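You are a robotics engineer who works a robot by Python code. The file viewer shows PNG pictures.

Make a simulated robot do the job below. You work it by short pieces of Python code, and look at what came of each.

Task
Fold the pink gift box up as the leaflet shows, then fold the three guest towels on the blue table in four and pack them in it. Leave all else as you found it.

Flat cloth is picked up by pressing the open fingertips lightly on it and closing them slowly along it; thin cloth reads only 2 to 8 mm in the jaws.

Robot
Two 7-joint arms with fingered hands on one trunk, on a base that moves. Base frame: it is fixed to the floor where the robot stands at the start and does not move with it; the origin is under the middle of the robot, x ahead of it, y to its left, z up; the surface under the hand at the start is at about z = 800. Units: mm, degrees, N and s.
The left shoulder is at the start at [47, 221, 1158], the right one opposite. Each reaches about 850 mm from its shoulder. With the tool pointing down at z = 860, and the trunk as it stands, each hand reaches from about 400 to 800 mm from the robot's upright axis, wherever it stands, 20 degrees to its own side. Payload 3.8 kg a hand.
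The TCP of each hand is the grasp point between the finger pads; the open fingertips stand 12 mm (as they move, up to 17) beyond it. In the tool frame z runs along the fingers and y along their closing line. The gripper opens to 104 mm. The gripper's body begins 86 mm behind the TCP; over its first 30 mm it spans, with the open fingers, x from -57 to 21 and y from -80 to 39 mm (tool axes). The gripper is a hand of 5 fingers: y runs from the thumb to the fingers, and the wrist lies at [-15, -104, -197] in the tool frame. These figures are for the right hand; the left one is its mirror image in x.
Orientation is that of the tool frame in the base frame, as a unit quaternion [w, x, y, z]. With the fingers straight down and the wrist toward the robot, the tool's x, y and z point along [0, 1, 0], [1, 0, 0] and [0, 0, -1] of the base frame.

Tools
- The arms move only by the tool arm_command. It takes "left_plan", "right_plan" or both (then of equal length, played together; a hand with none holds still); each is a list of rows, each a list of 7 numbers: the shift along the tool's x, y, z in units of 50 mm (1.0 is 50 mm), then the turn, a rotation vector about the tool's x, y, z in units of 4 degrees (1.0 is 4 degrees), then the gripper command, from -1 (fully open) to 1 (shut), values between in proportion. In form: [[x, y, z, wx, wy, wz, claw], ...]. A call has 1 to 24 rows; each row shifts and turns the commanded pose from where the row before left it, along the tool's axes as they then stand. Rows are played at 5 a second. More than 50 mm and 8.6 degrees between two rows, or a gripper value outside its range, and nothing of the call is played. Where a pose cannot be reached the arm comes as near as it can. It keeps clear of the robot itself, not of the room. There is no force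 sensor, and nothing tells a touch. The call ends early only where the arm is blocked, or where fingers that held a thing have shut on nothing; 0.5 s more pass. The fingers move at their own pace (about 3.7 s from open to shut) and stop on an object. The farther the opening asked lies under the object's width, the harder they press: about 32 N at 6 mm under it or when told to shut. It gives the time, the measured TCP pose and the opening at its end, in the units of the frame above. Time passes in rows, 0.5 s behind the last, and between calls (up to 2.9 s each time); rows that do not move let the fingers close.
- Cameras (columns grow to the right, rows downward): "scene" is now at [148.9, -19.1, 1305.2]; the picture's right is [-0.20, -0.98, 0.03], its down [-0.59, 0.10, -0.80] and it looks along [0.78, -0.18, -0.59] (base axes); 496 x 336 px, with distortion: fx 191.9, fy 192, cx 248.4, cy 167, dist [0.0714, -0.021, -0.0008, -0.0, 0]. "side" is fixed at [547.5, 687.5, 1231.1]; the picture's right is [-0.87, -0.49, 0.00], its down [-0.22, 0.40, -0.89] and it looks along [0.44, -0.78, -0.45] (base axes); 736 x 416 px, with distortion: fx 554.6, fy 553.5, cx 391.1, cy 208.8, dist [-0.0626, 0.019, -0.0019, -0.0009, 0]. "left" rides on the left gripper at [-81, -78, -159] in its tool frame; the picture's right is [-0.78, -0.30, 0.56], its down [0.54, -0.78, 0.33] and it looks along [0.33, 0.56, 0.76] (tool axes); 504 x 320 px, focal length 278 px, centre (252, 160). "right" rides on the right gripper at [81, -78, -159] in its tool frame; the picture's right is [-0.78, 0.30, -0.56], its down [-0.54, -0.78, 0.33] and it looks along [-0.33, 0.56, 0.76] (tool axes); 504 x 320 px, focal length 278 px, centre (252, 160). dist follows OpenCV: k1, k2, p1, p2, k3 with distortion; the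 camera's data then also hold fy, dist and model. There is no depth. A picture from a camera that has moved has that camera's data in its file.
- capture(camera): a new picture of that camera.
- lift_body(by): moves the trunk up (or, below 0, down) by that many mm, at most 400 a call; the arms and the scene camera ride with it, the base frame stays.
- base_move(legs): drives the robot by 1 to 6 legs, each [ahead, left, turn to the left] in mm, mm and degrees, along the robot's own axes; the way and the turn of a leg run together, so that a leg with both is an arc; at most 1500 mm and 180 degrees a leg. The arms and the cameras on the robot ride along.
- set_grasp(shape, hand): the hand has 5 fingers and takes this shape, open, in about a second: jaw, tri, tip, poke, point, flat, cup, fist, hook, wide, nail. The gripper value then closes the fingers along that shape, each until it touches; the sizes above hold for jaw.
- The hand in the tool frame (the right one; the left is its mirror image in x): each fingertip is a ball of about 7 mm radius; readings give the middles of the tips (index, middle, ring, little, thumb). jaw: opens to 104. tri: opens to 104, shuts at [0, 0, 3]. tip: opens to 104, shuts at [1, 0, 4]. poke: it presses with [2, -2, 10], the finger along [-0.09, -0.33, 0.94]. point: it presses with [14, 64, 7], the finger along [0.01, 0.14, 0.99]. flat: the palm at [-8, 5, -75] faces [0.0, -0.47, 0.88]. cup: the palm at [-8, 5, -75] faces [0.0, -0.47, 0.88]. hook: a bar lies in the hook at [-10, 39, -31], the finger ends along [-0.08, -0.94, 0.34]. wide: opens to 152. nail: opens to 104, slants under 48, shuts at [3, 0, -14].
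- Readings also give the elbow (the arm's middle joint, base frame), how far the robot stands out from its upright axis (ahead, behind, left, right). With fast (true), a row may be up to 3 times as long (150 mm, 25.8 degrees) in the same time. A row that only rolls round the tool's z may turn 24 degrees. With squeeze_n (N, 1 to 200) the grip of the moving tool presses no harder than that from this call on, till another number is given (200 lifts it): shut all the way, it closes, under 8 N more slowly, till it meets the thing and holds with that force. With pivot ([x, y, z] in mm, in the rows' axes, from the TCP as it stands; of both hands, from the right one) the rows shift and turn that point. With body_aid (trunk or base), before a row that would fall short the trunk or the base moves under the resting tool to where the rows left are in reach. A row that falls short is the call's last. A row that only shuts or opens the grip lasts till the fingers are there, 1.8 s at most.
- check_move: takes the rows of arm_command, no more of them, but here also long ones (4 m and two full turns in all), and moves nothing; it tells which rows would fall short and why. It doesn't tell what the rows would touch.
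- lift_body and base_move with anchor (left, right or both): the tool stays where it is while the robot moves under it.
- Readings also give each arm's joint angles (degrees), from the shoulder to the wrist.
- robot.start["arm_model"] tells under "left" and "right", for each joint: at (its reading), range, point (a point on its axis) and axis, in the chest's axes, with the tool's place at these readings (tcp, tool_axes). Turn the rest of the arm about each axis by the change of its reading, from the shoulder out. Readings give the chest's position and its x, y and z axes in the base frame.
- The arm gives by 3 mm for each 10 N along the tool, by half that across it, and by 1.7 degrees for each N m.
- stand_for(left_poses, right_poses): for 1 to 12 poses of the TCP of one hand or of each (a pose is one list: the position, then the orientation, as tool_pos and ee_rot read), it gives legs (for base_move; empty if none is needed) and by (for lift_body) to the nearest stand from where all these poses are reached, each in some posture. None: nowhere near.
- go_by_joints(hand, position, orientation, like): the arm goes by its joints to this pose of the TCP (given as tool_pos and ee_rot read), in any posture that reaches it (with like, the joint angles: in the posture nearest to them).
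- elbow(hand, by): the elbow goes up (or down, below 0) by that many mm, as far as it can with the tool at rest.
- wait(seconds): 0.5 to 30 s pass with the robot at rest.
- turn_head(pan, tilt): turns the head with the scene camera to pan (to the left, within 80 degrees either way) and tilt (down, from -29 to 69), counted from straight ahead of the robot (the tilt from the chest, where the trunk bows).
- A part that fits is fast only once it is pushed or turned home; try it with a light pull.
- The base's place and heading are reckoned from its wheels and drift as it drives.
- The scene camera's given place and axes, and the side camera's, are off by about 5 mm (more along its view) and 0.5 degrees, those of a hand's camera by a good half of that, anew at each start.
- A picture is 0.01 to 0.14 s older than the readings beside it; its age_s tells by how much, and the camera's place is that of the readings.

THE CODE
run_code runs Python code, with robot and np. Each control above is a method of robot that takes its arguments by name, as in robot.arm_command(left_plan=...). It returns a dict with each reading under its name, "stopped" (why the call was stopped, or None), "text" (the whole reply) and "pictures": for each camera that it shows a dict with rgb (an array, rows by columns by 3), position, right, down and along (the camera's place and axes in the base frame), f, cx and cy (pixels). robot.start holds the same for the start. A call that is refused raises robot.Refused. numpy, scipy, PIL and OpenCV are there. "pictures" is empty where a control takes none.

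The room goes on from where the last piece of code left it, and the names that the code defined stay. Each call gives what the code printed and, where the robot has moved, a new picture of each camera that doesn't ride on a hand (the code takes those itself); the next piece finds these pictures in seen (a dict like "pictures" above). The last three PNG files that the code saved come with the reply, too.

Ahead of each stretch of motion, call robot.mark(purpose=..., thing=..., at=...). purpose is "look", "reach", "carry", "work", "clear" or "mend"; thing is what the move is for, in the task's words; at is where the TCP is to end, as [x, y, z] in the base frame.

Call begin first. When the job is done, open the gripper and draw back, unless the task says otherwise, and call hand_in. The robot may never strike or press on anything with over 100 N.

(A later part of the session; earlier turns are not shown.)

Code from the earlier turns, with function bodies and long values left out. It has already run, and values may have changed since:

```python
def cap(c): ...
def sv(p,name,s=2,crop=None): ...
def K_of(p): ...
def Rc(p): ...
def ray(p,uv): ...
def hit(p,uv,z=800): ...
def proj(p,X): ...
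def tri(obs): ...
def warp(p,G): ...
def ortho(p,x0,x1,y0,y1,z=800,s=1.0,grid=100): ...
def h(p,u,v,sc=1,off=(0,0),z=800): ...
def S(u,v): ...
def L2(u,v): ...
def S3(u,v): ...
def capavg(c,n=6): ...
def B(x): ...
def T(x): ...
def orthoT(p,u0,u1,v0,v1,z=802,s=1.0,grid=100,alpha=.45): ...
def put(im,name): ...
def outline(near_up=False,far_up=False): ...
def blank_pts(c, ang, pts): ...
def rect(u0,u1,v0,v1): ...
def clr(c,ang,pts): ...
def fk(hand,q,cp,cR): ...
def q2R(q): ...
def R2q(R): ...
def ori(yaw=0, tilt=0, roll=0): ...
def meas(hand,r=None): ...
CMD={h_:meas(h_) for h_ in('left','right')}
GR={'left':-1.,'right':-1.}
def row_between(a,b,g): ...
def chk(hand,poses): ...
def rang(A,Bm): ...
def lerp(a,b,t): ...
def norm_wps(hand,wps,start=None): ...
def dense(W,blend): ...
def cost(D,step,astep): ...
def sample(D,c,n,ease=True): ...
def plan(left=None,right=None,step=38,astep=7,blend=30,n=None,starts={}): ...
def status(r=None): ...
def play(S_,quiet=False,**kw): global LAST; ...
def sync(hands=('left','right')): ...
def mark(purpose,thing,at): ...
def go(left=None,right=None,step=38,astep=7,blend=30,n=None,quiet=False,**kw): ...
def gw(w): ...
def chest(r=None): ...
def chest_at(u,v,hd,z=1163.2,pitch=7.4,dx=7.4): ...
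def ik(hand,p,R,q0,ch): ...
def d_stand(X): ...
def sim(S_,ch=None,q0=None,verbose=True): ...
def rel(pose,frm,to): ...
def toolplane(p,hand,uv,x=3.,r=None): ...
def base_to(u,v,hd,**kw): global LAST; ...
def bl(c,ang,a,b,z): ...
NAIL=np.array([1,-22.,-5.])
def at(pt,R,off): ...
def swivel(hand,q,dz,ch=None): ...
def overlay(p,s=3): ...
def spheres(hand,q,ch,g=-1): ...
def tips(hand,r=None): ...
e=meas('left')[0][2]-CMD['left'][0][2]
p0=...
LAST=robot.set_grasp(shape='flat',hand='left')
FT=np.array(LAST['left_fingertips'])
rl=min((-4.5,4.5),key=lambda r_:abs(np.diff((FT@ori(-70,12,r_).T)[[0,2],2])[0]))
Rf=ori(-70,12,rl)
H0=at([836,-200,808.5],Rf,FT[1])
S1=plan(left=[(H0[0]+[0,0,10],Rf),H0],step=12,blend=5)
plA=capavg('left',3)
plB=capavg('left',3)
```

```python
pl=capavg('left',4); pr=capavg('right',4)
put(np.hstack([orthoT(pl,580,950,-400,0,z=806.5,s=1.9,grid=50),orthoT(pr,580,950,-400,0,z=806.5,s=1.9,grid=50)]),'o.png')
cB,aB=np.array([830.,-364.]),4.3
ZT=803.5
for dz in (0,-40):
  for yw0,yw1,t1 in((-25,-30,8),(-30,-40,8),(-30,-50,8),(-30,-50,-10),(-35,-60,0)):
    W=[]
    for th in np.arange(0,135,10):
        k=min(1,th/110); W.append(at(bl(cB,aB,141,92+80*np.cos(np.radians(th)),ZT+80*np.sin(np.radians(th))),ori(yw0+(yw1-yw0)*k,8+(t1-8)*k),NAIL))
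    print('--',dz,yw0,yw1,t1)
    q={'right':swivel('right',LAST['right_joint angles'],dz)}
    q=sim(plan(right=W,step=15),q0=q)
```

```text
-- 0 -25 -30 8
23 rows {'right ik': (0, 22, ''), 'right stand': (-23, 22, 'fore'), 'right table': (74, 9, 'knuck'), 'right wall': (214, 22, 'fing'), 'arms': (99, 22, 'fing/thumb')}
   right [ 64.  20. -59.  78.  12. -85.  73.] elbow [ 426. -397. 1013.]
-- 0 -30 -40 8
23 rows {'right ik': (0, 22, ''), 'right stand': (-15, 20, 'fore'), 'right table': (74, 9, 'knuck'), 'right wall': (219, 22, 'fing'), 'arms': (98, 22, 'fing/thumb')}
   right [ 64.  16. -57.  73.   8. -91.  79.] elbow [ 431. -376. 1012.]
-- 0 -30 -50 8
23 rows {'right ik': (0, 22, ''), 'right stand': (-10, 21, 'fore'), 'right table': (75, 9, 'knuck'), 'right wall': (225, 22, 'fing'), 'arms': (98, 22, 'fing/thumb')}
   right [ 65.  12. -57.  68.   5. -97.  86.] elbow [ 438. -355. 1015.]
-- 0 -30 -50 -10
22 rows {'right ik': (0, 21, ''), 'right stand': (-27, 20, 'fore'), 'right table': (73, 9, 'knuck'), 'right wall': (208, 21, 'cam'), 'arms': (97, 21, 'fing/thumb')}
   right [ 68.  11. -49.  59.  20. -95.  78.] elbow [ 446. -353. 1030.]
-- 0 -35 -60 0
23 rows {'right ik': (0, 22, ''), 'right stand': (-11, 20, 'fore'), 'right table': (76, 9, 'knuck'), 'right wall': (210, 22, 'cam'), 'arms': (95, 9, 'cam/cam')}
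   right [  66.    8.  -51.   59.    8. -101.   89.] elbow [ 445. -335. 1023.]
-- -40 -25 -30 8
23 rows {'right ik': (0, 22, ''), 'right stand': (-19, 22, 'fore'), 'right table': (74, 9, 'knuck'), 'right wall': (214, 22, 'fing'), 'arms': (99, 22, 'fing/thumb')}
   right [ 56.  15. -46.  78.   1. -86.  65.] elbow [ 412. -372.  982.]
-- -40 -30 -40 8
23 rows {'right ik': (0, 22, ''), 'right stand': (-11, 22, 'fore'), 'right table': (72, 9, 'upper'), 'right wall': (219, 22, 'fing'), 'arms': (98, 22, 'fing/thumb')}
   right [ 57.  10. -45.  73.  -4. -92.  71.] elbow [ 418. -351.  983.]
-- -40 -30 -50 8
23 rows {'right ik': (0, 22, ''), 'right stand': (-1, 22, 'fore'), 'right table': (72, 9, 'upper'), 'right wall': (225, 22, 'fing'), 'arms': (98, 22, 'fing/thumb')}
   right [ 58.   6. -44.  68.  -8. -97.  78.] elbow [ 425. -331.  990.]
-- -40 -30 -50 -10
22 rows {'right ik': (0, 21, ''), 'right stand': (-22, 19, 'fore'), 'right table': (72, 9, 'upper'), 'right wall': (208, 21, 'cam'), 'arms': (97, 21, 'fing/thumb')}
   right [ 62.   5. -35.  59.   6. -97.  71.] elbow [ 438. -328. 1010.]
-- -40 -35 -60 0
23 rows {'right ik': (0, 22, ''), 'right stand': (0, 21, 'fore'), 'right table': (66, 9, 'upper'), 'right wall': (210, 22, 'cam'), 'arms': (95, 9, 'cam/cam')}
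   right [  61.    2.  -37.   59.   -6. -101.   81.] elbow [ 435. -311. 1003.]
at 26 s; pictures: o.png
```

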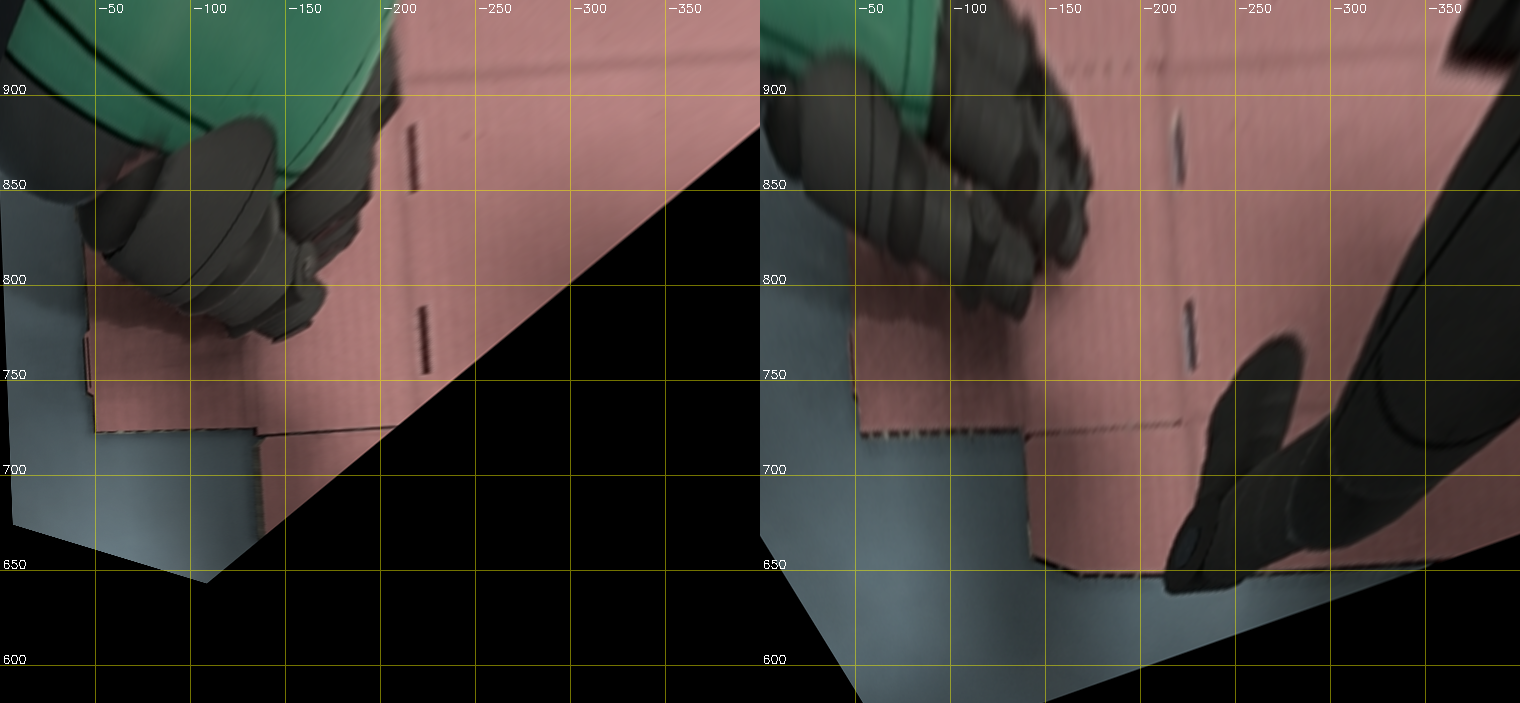

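```python
W=[at(bl(cB,aB,141,92+80*np.cos(np.radians(th)),ZT+80*np.sin(np.radians(th))),ori(-30,8),NAIL) for th in np.arange(0,85,10)]
for dz in (0,-30):
    q={'right':swivel('right',LAST['right_joint angles'],dz)}
    sim(plan(right=W,step=15),q0=q)
Rn=ori(-30,8)
N0=at(bl(cB,aB,141,186,ZT+8),Rn,NAIL)
print(N0[0],bl(cB,aB,141,174,ZT))
mark("reach","near long wall of the pink gift box",N0[0])
S1=plan(left=[(CMD['left'][0]+[0,0,-4],)],right=[(N0[0]+[-8,15,30],Rn),N0],step=25);sim(S1)
play(S1); print(tips('left'));print(tips('right'),LAST['right_fingertips'])
pr=capavg('right',4); sv(pr,'right.png',3)
put(orthoT(pr,580,850,-350,-80,z=806.5,s=4,grid=25),'o.png')
```

```text
18 rows {'right ik': (0, 17, ''), 'right stand': (1, 17, 'fore'), 'right table': (73, 9, 'knuck'), 'right wall': (279, 17, 'fing'), 'arms': (101, 9, 'cam/cam')}
   right [ 58.  28. -57.  97.  12. -95.  75.] elbow [ 399. -434.  998.]
18 rows {'right ik': (0, 17, ''), 'right stand': (4, 17, 'fore'), 'right table': (73, 9, 'knuck'), 'right wall': (279, 17, 'fing'), 'arms': (101, 9, 'cam/cam')}
   right [ 50.  23. -47.  97.   3. -96.  68.] elbow [ 386. -412.  968.]
[ 652.92134258 -249.44984627  809.61046788] [ 645.91778628 -236.44319464  803.5       ]
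9 rows {'left ik': (0, 8, ''), 'left stand': (275, 0, 'fing'), 'left table': (30, 7, 'knuck'), 'left wall': (197, 8, 'fing'), 'right ik': (0, 8, ''), 'right stand': (25, 8, 'fore'), 'right table': (76, 8, 'knuck'), 'right wall': (359, 8, 'fing'), 'arms': (110, 8, 'cam/cam')}
   left [ 61.  15. -53.  47.  89. -50. -66.] elbow [ 440.  176. 1000.]
   right [ 44.  36. -60. 111.   4. -95.  84.] elbow [ 345. -467.  966.]
NOTE ["left joints allow a turn about the tool's z of: [10.0, -20.0]", "right joints allow a turn about the tool's z of: [60.0, -250.0]"]
left tcp [791.8 -71.5 768.1] err [ 1.5 -0.8  3.5] 1.2 w 0.0 elb [439. 177. 999.] q [61, 15, -52, 47, 90, -50, -67]
right tcp [ 653.6 -250.2  809.2] err [ 0.7 -0.7 -0.4] 0.2 w 35.2 elb [ 343. -467.  964.] q [44, 36, -59, 111, 4, -94, 84]
[[ 807.3 -160.9  813.9]
 [ 833.6 -163.3  812.8]
 [ 849.2 -145.9  815.5]
 [ 860.3 -113.2  821.1]
 [ 765.4 -128.4  823.8]]
[[ 674.2 -259.6  826.7]
 [ 640.2 -253.1  854.7]
 [ 628.2 -265.   862.5]
 [ 621.6 -272.1  869.5]
 [ 629.7 -235.4  819.7]] [[2.1, 24.7, -14.2], [-9.1, -3.8, -46.5], [-25.4, -7.1, -54.9], [-34.8, -8.3, -62.1], [0.9, -26.4, -14.3]]
at 29 s; pictures: scene, side, right.png, o.png
```

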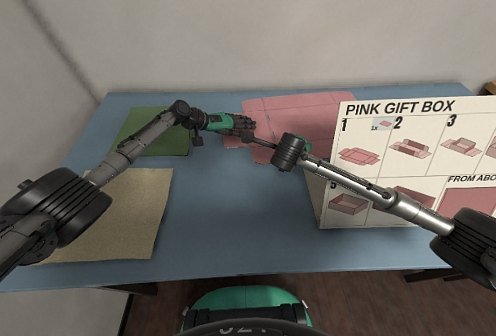

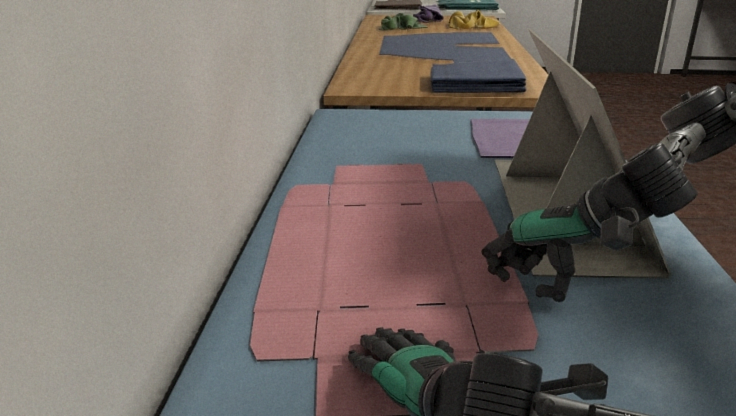

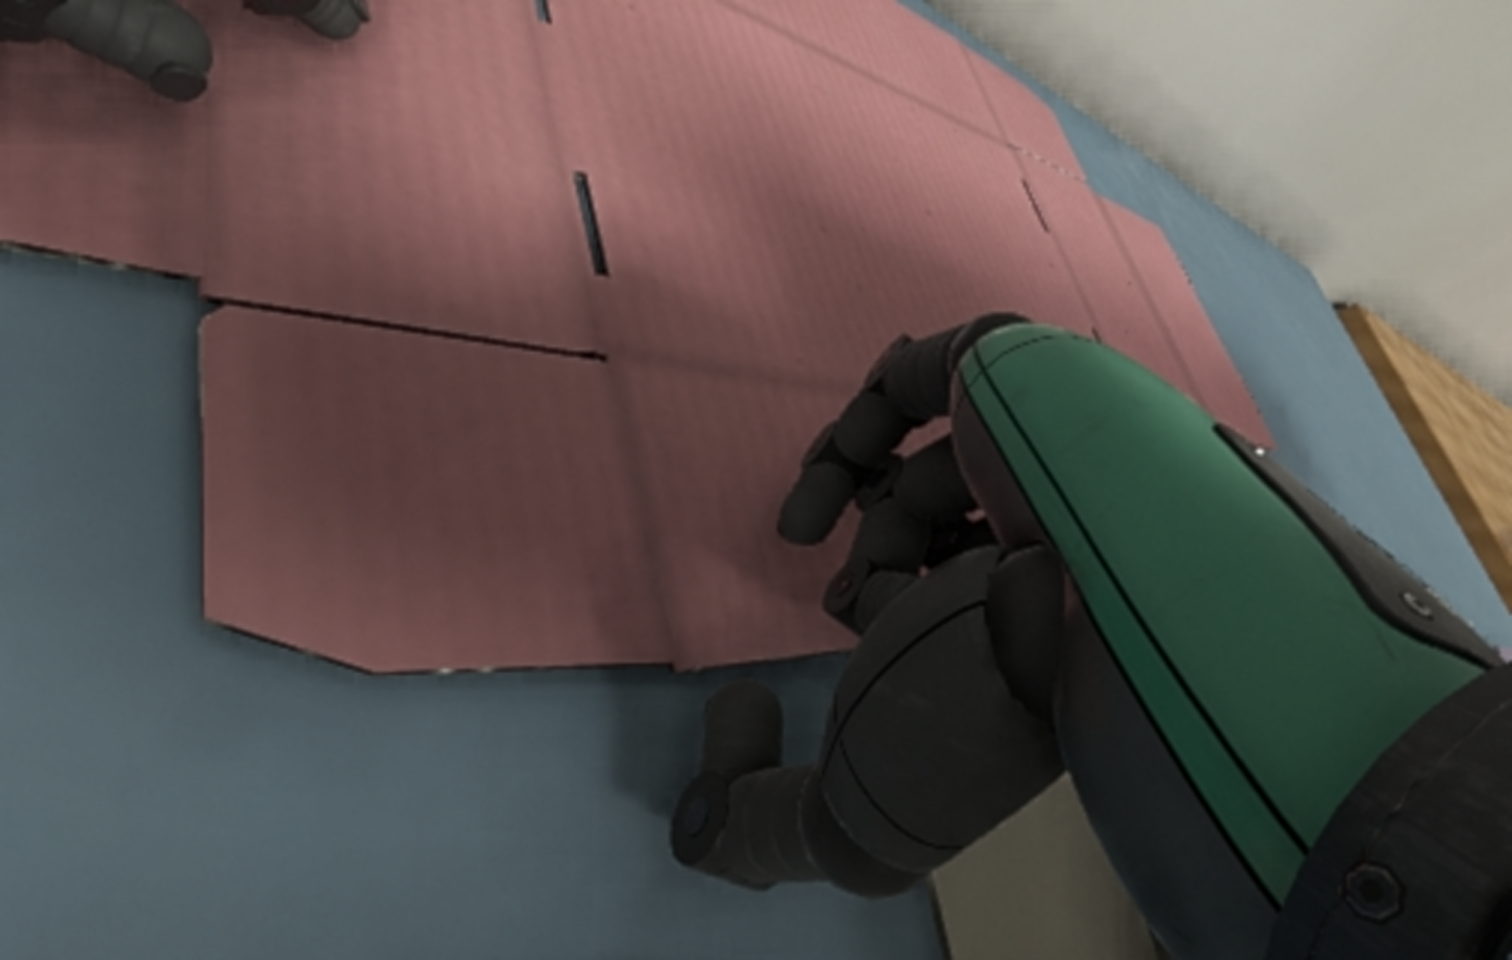

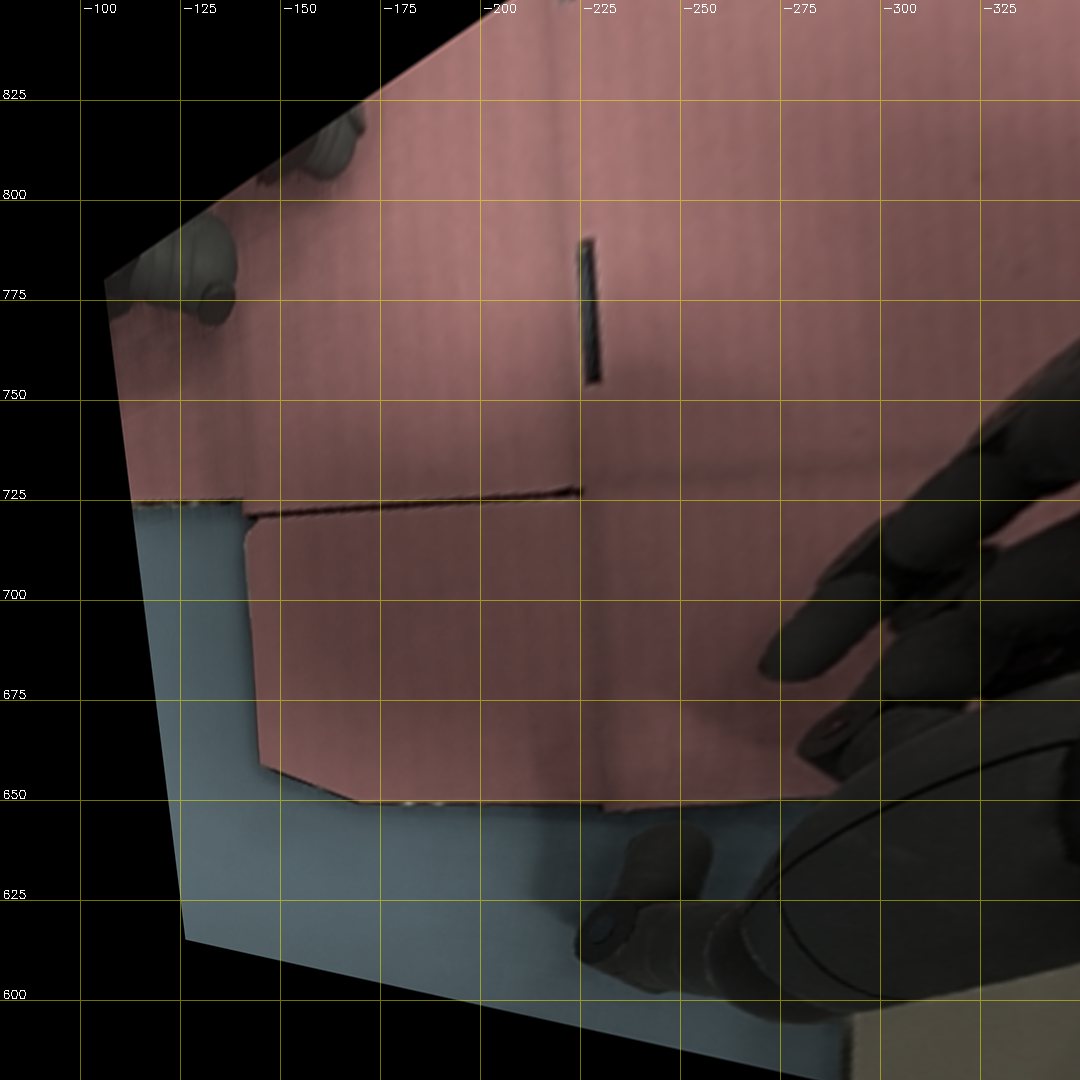

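```python
p0=CMD['right'][0]+[2,-3,-9]
go(right=[(p0,)],n=2); print(tips('right'),LAST['right_fingertips'])
e=meas('right')[0][2]-CMD['right'][0][2]
if e<0.3:
    p0=p0+[0,0,-2.5]; go(right=[(p0,)],n=1); print(tips('right'),LAST['right_fingertips'])
pr=capavg('right',4); sv(pr,'right.png',8,(190,190,300,300))
sv(capavg('side',4),'side.png',10,(480,230,590,320))
```

```text
NOTE ["right joints allow a turn about the tool's z of: [40.0, -250.0]"]
left tcp [791.8 -71.5 768. ] err [ 1.5 -0.8  3.4] 1.2 w 0.0 elb [439. 177. 999.] q [61, 15, -52, 47, 90, -50, -67]
right tcp [ 656.  -253.4  800.3] err [ 1.1 -0.9 -0.3] 0.3 w 35.2 elb [ 342. -468.  963.] q [43, 36, -60, 110, 4, -93, 84]
[[ 676.5 -262.8  817.8]
 [ 642.5 -256.3  845.8]
 [ 630.5 -268.3  853.6]
 [ 624.  -275.4  860.5]
 [ 632.1 -238.6  810.8]] [[2.1, 24.7, -14.2], [-9.1, -3.8, -46.5], [-25.4, -7.1, -54.9], [-34.8, -8.3, -62.1], [0.9, -26.4, -14.3]]
NOTE ["right joints allow a turn about the tool's z of: [40.0, -250.0]"]
left tcp [791.8 -72.2 768.4] err [ 1.5 -1.5  3.8] 1.2 w 95.9 elb [439. 177. 999.] q [61, 15, -52, 47, 90, -50, -67]
right tcp [ 655.5 -253.7  798.2] err [ 0.6 -1.2  0.1] 0.3 w 35.2 elb [ 341. -467.  962.] q [43, 36, -60, 109, 4, -93, 84]
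[[ 676.  -263.1  815.7]
 [ 642.  -256.6  843.7]
 [ 630.  -268.6  851.5]
 [ 623.5 -275.7  858.4]
 [ 631.6 -238.9  808.7]] [[2.1, 24.7, -14.2], [-9.1, -3.8, -46.5], [-25.4, -7.1, -54.9], [-34.8, -8.3, -62.1], [0.9, -26.4, -14.3]]
at 30 s; pictures: scene, side, right.png, side.png
```

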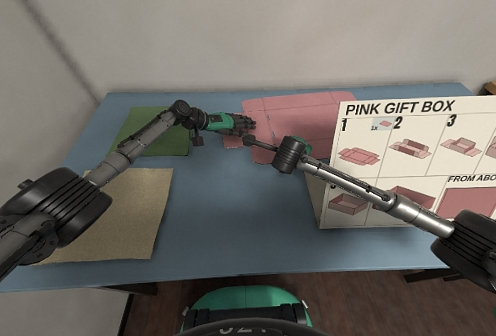

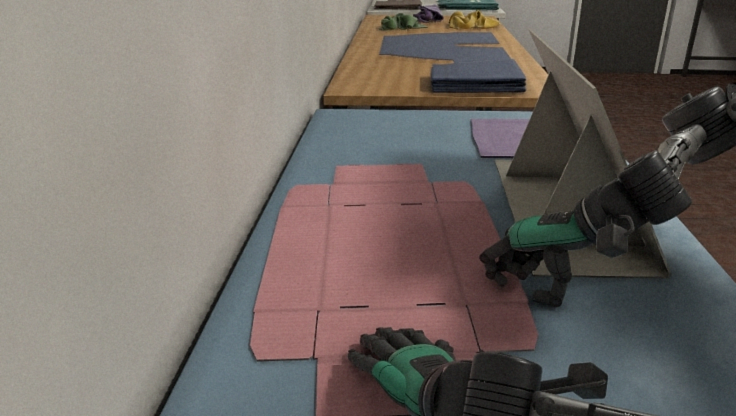

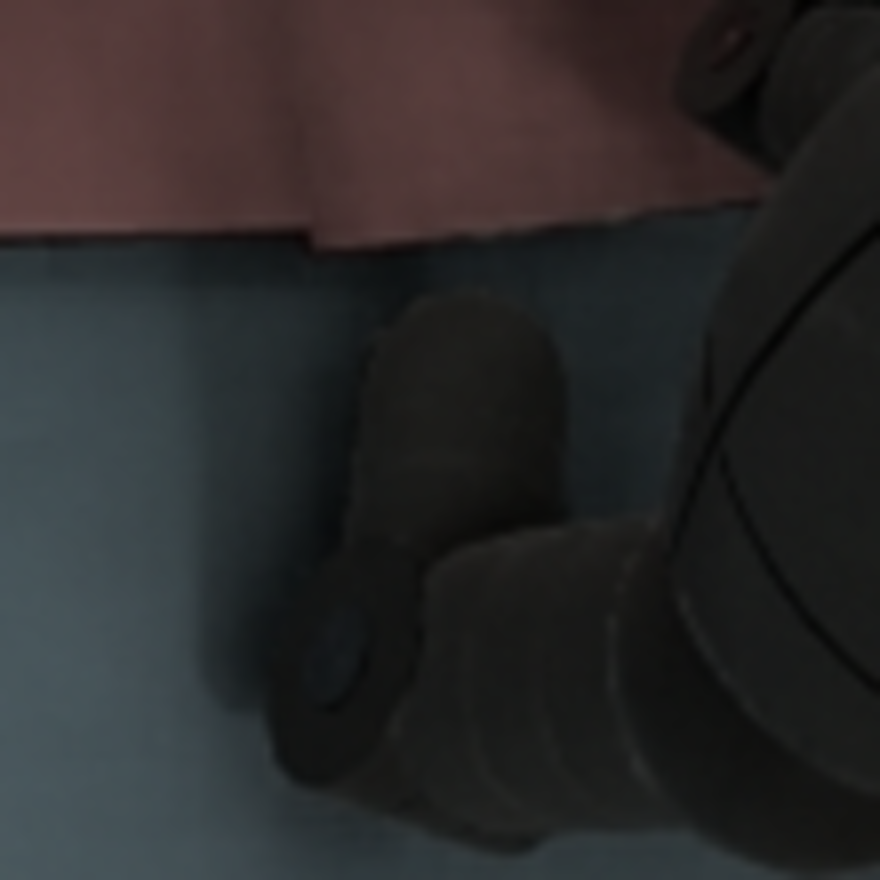

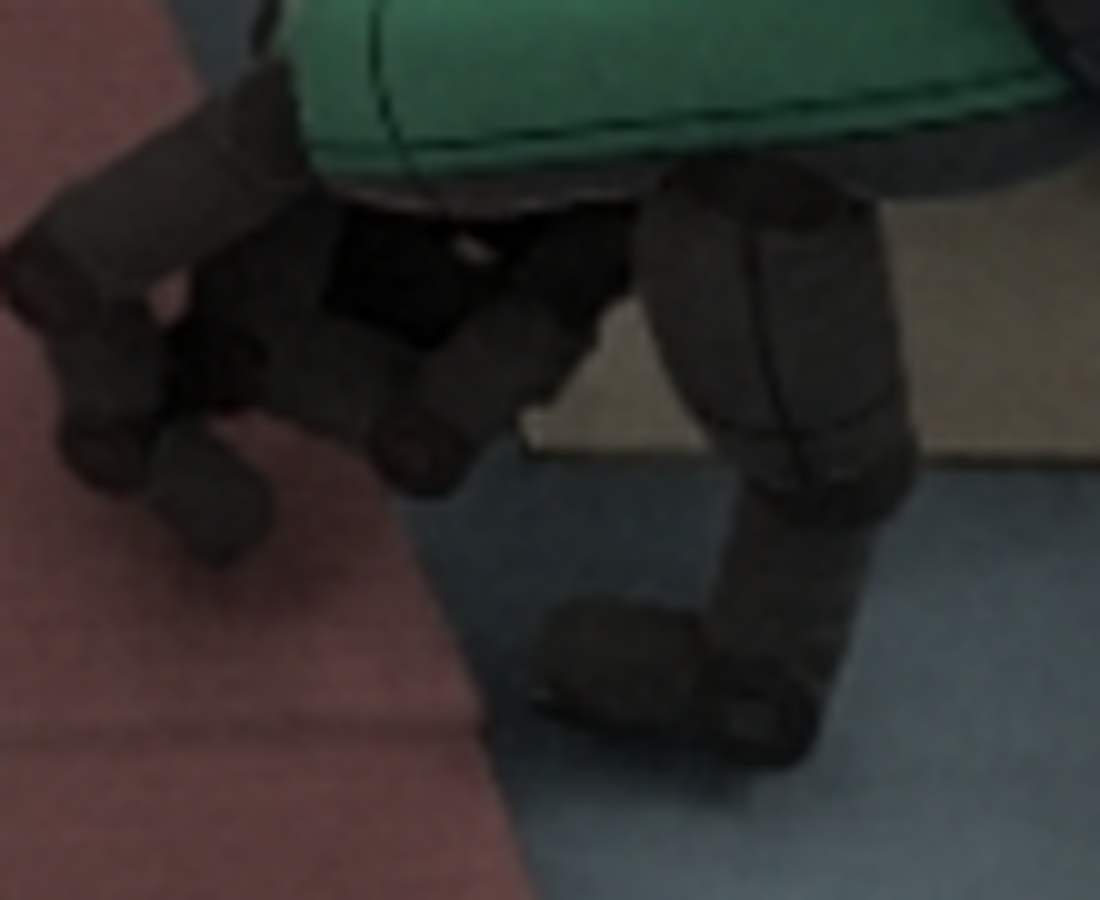

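```python
nrm=np.array([np.cos(np.radians(aB)),np.sin(np.radians(aB)),0])
p0=CMD['right'][0]+[0,0,-1.5]
mark("work","near long wall of the pink gift box",p0+nrm*15)
go(right=[(p0+nrm*2,),(p0+nrm*14.5,)],n=5,blend=0); print(tips('right'),LAST['right_fingertips'])
pr=capavg('right',4); sv(pr,'right.png',8,(190,190,300,300))
sv(capavg('side',4),'side.png',10,(480,230,590,320))
```

```text
NOTE ["right joints allow a turn about the tool's z of: [40.0, -240.0]"]
left tcp [792.6 -71.1 768.7] err [ 2.3 -0.5  4.1] 1.3 w 95.9 elb [439. 177. 999.] q [61, 15, -52, 47, 90, -49, -67]
right tcp [ 668.6 -252.2  796.8] err [-0.8 -0.9  0.2] 0.5 w 35.9 elb [ 346. -461.  962.] q [44, 34, -59, 106, 4, -91, 83]
[[ 689.1 -261.6  814.3]
 [ 655.1 -255.3  842.3]
 [ 643.2 -267.3  850.1]
 [ 636.6 -274.4  857. ]
 [ 642.8 -237.7  808. ]] [[2.1, 24.7, -14.2], [-9.1, -3.8, -46.5], [-25.4, -7.1, -54.9], [-34.8, -8.3, -62.1], [-0.1, -27.8, -15.2]]
at 32 s; pictures: scene, side, right.png, side.png
```

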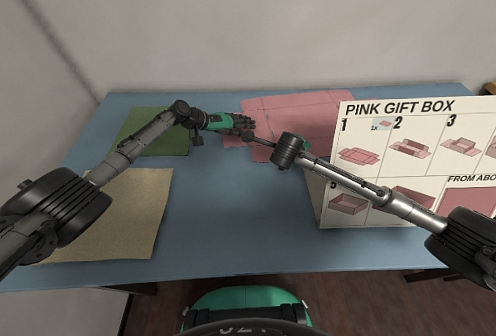

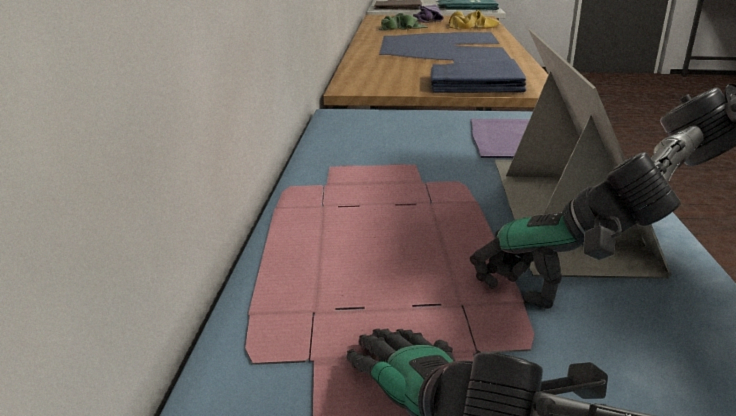

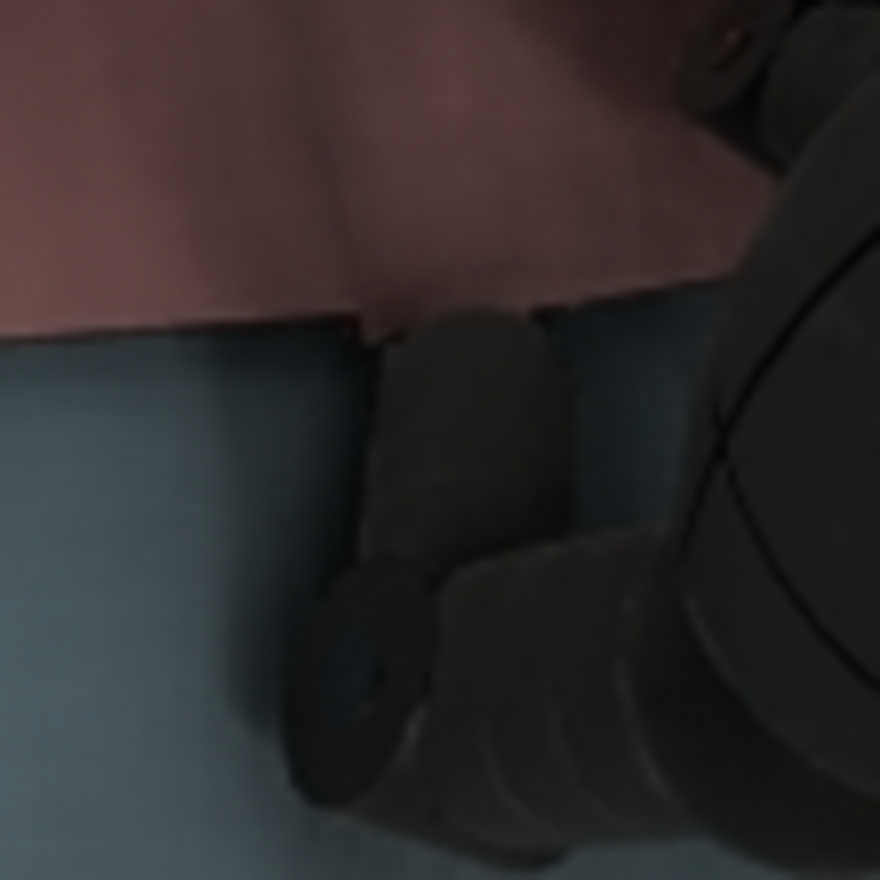

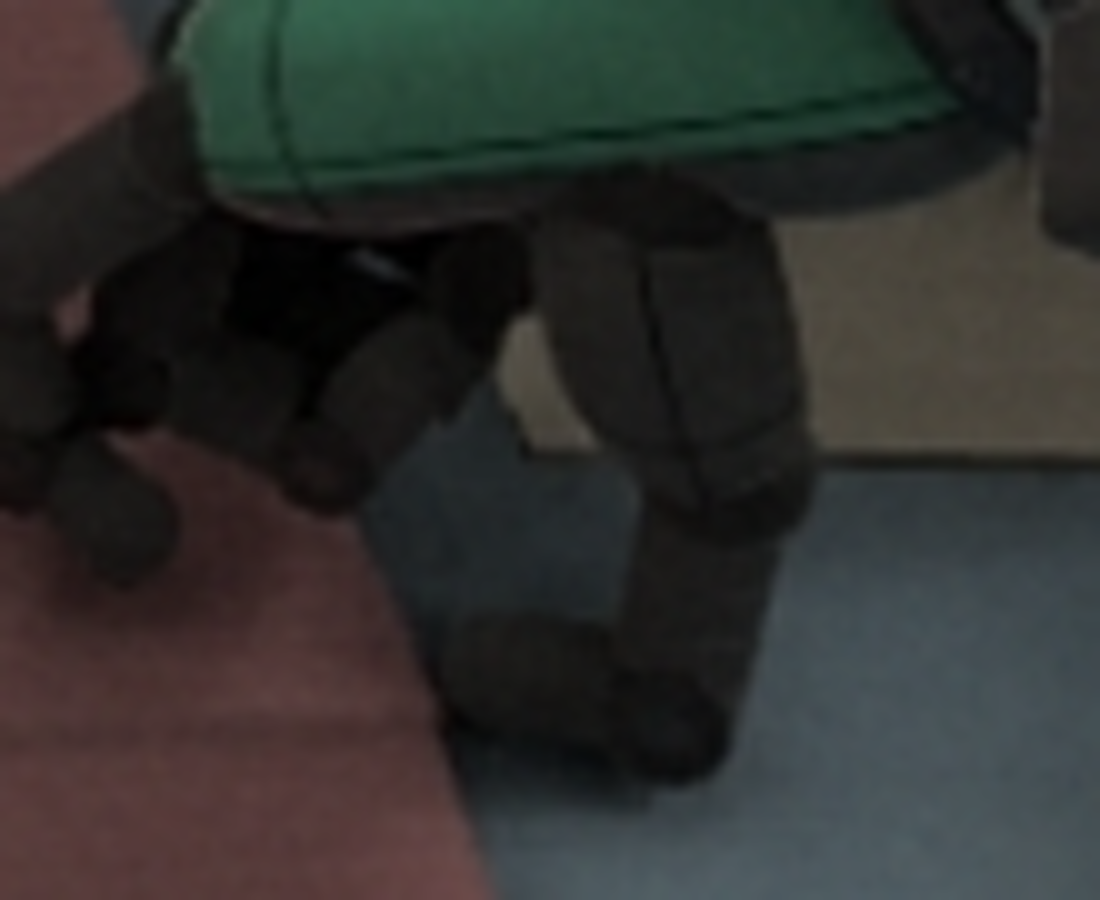

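```python
aB=5.2; nrm=np.array([np.cos(np.radians(aB)),np.sin(np.radians(aB)),0])
pA=CMD['right'][0].copy()
def arc(th,r=82): return pA+nrm*(r*(1-np.cos(np.radians(th))))+[0,0,r*np.sin(np.radians(th))+1]
mark("work","near long wall of the pink gift box",arc(30))
play({'right':[(arc(t),Rn,GR['right']) for t in (2,5,9,14,19,24,28,30)]}); print(tips('right'),LAST['right_fingertips'])
pr=capavg('right',4); sv(pr,'right.png',3)
sv(capavg('side',4),'side.png',6,(420,180,620,370))
```

```text
NOTE ["right joints allow a turn about the tool's z of: [30.0, -240.0]"]
left tcp [793.4 -70.2 768.4] err [3.1 0.4 3.8] 1.5 w 95.9 elb [439. 178. 999.] q [60, 15, -52, 47, 90, -49, -66]
right tcp [ 681.2 -250.5  838. ] err [ 0.9 -0.1 -0.6] 0.2 w 35.0 elb [ 362. -459.  974.] q [48, 34, -57, 108, 7, -95, 80]
[[ 701.8 -259.9  855.5]
 [ 667.8 -253.4  883.5]
 [ 655.8 -265.3  891.3]
 [ 649.2 -272.4  898.3]
 [ 657.9 -235.   848.5]] [[2.1, 24.7, -14.2], [-9.1, -3.8, -46.5], [-25.4, -7.1, -54.9], [-34.8, -8.3, -62.1], [1.8, -26.2, -14.3]]
at 34 s; pictures: scene, side, right.png, side.png
```

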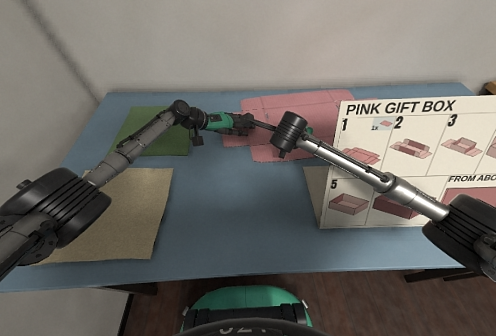

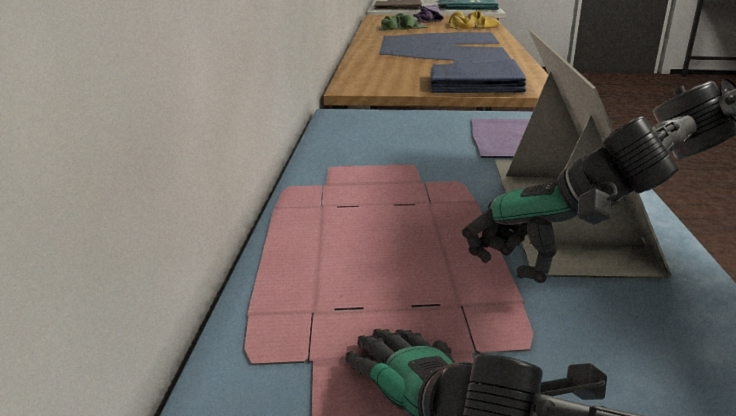

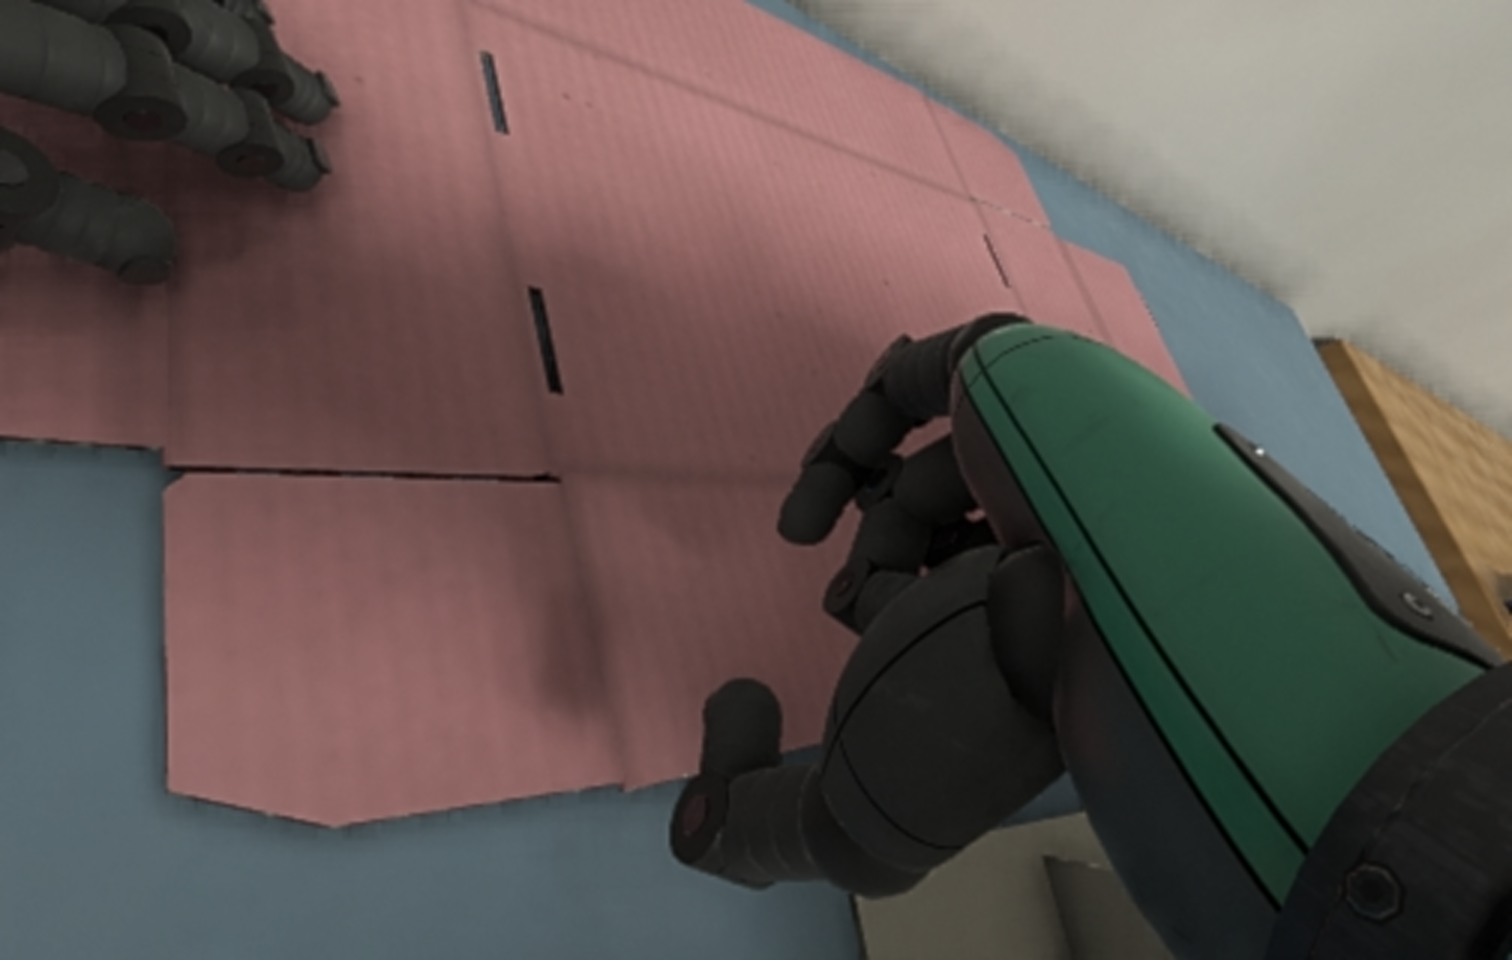

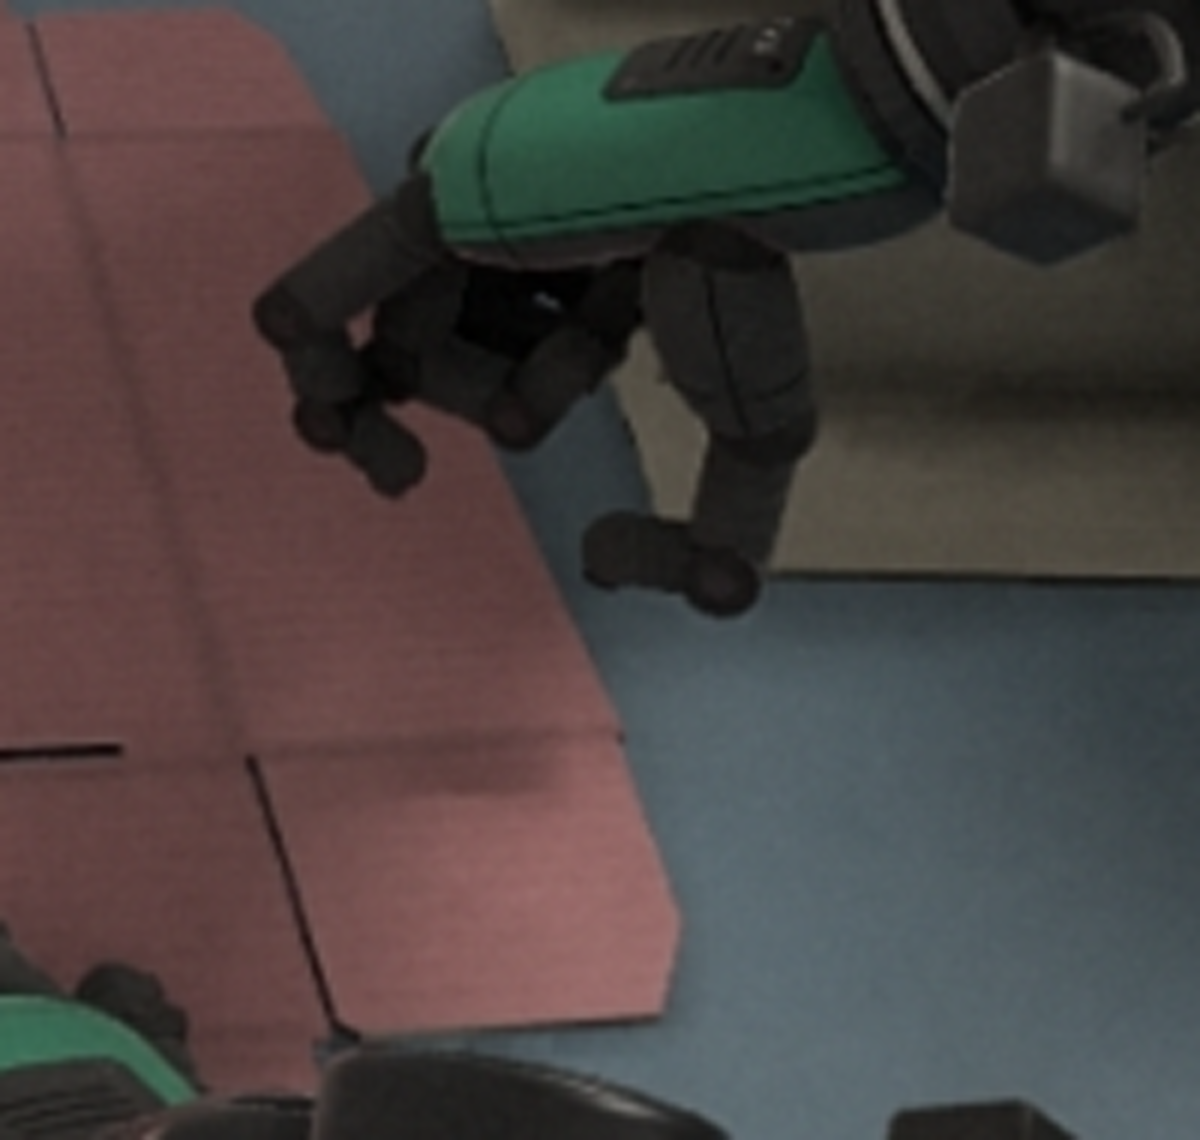

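```python
sd=capavg('side',8); pr=capavg('right',6); pl=capavg('left',6)
def SS(u,v): return ((u+.5)/6-.5+420,(v+.5)/6-.5+180)
for k,a,b in(('slit end',(250,757),(558,480)),('wall corner',(624,738),(627,792)),('ear chamfer1',(680,922),(335,826)),('ear chamfer2',(662,1014),(168,790)),('slot end',(121,750),(556,391))):
    X,e=tri([(sd,SS(*a)),(pr,S3(*b))]);print(k,T(X).round(1),e)
sv(pl,'left.png',3)
sv(sd,'side.png',12,(450,280,550,365))
sv(pr,'right.png',10,(40,200,200,290))
```

```text
slit end [ 733.2 -222.9  801.2] [4.3, 4.3]
wall corner [ 652.  -233.5  798.4] [4.4, 4.4]
ear chamfer1 [ 652.8 -169.9  799.4] [4.6, 4.6]
ear chamfer2 [ 662.2 -142.7  799.4] [5.2, 5.2]
slot end [ 760.6 -224.4  802.1] [4.8, 4.8]
at 34 s; pictures: left.png, side.png, right.png
```

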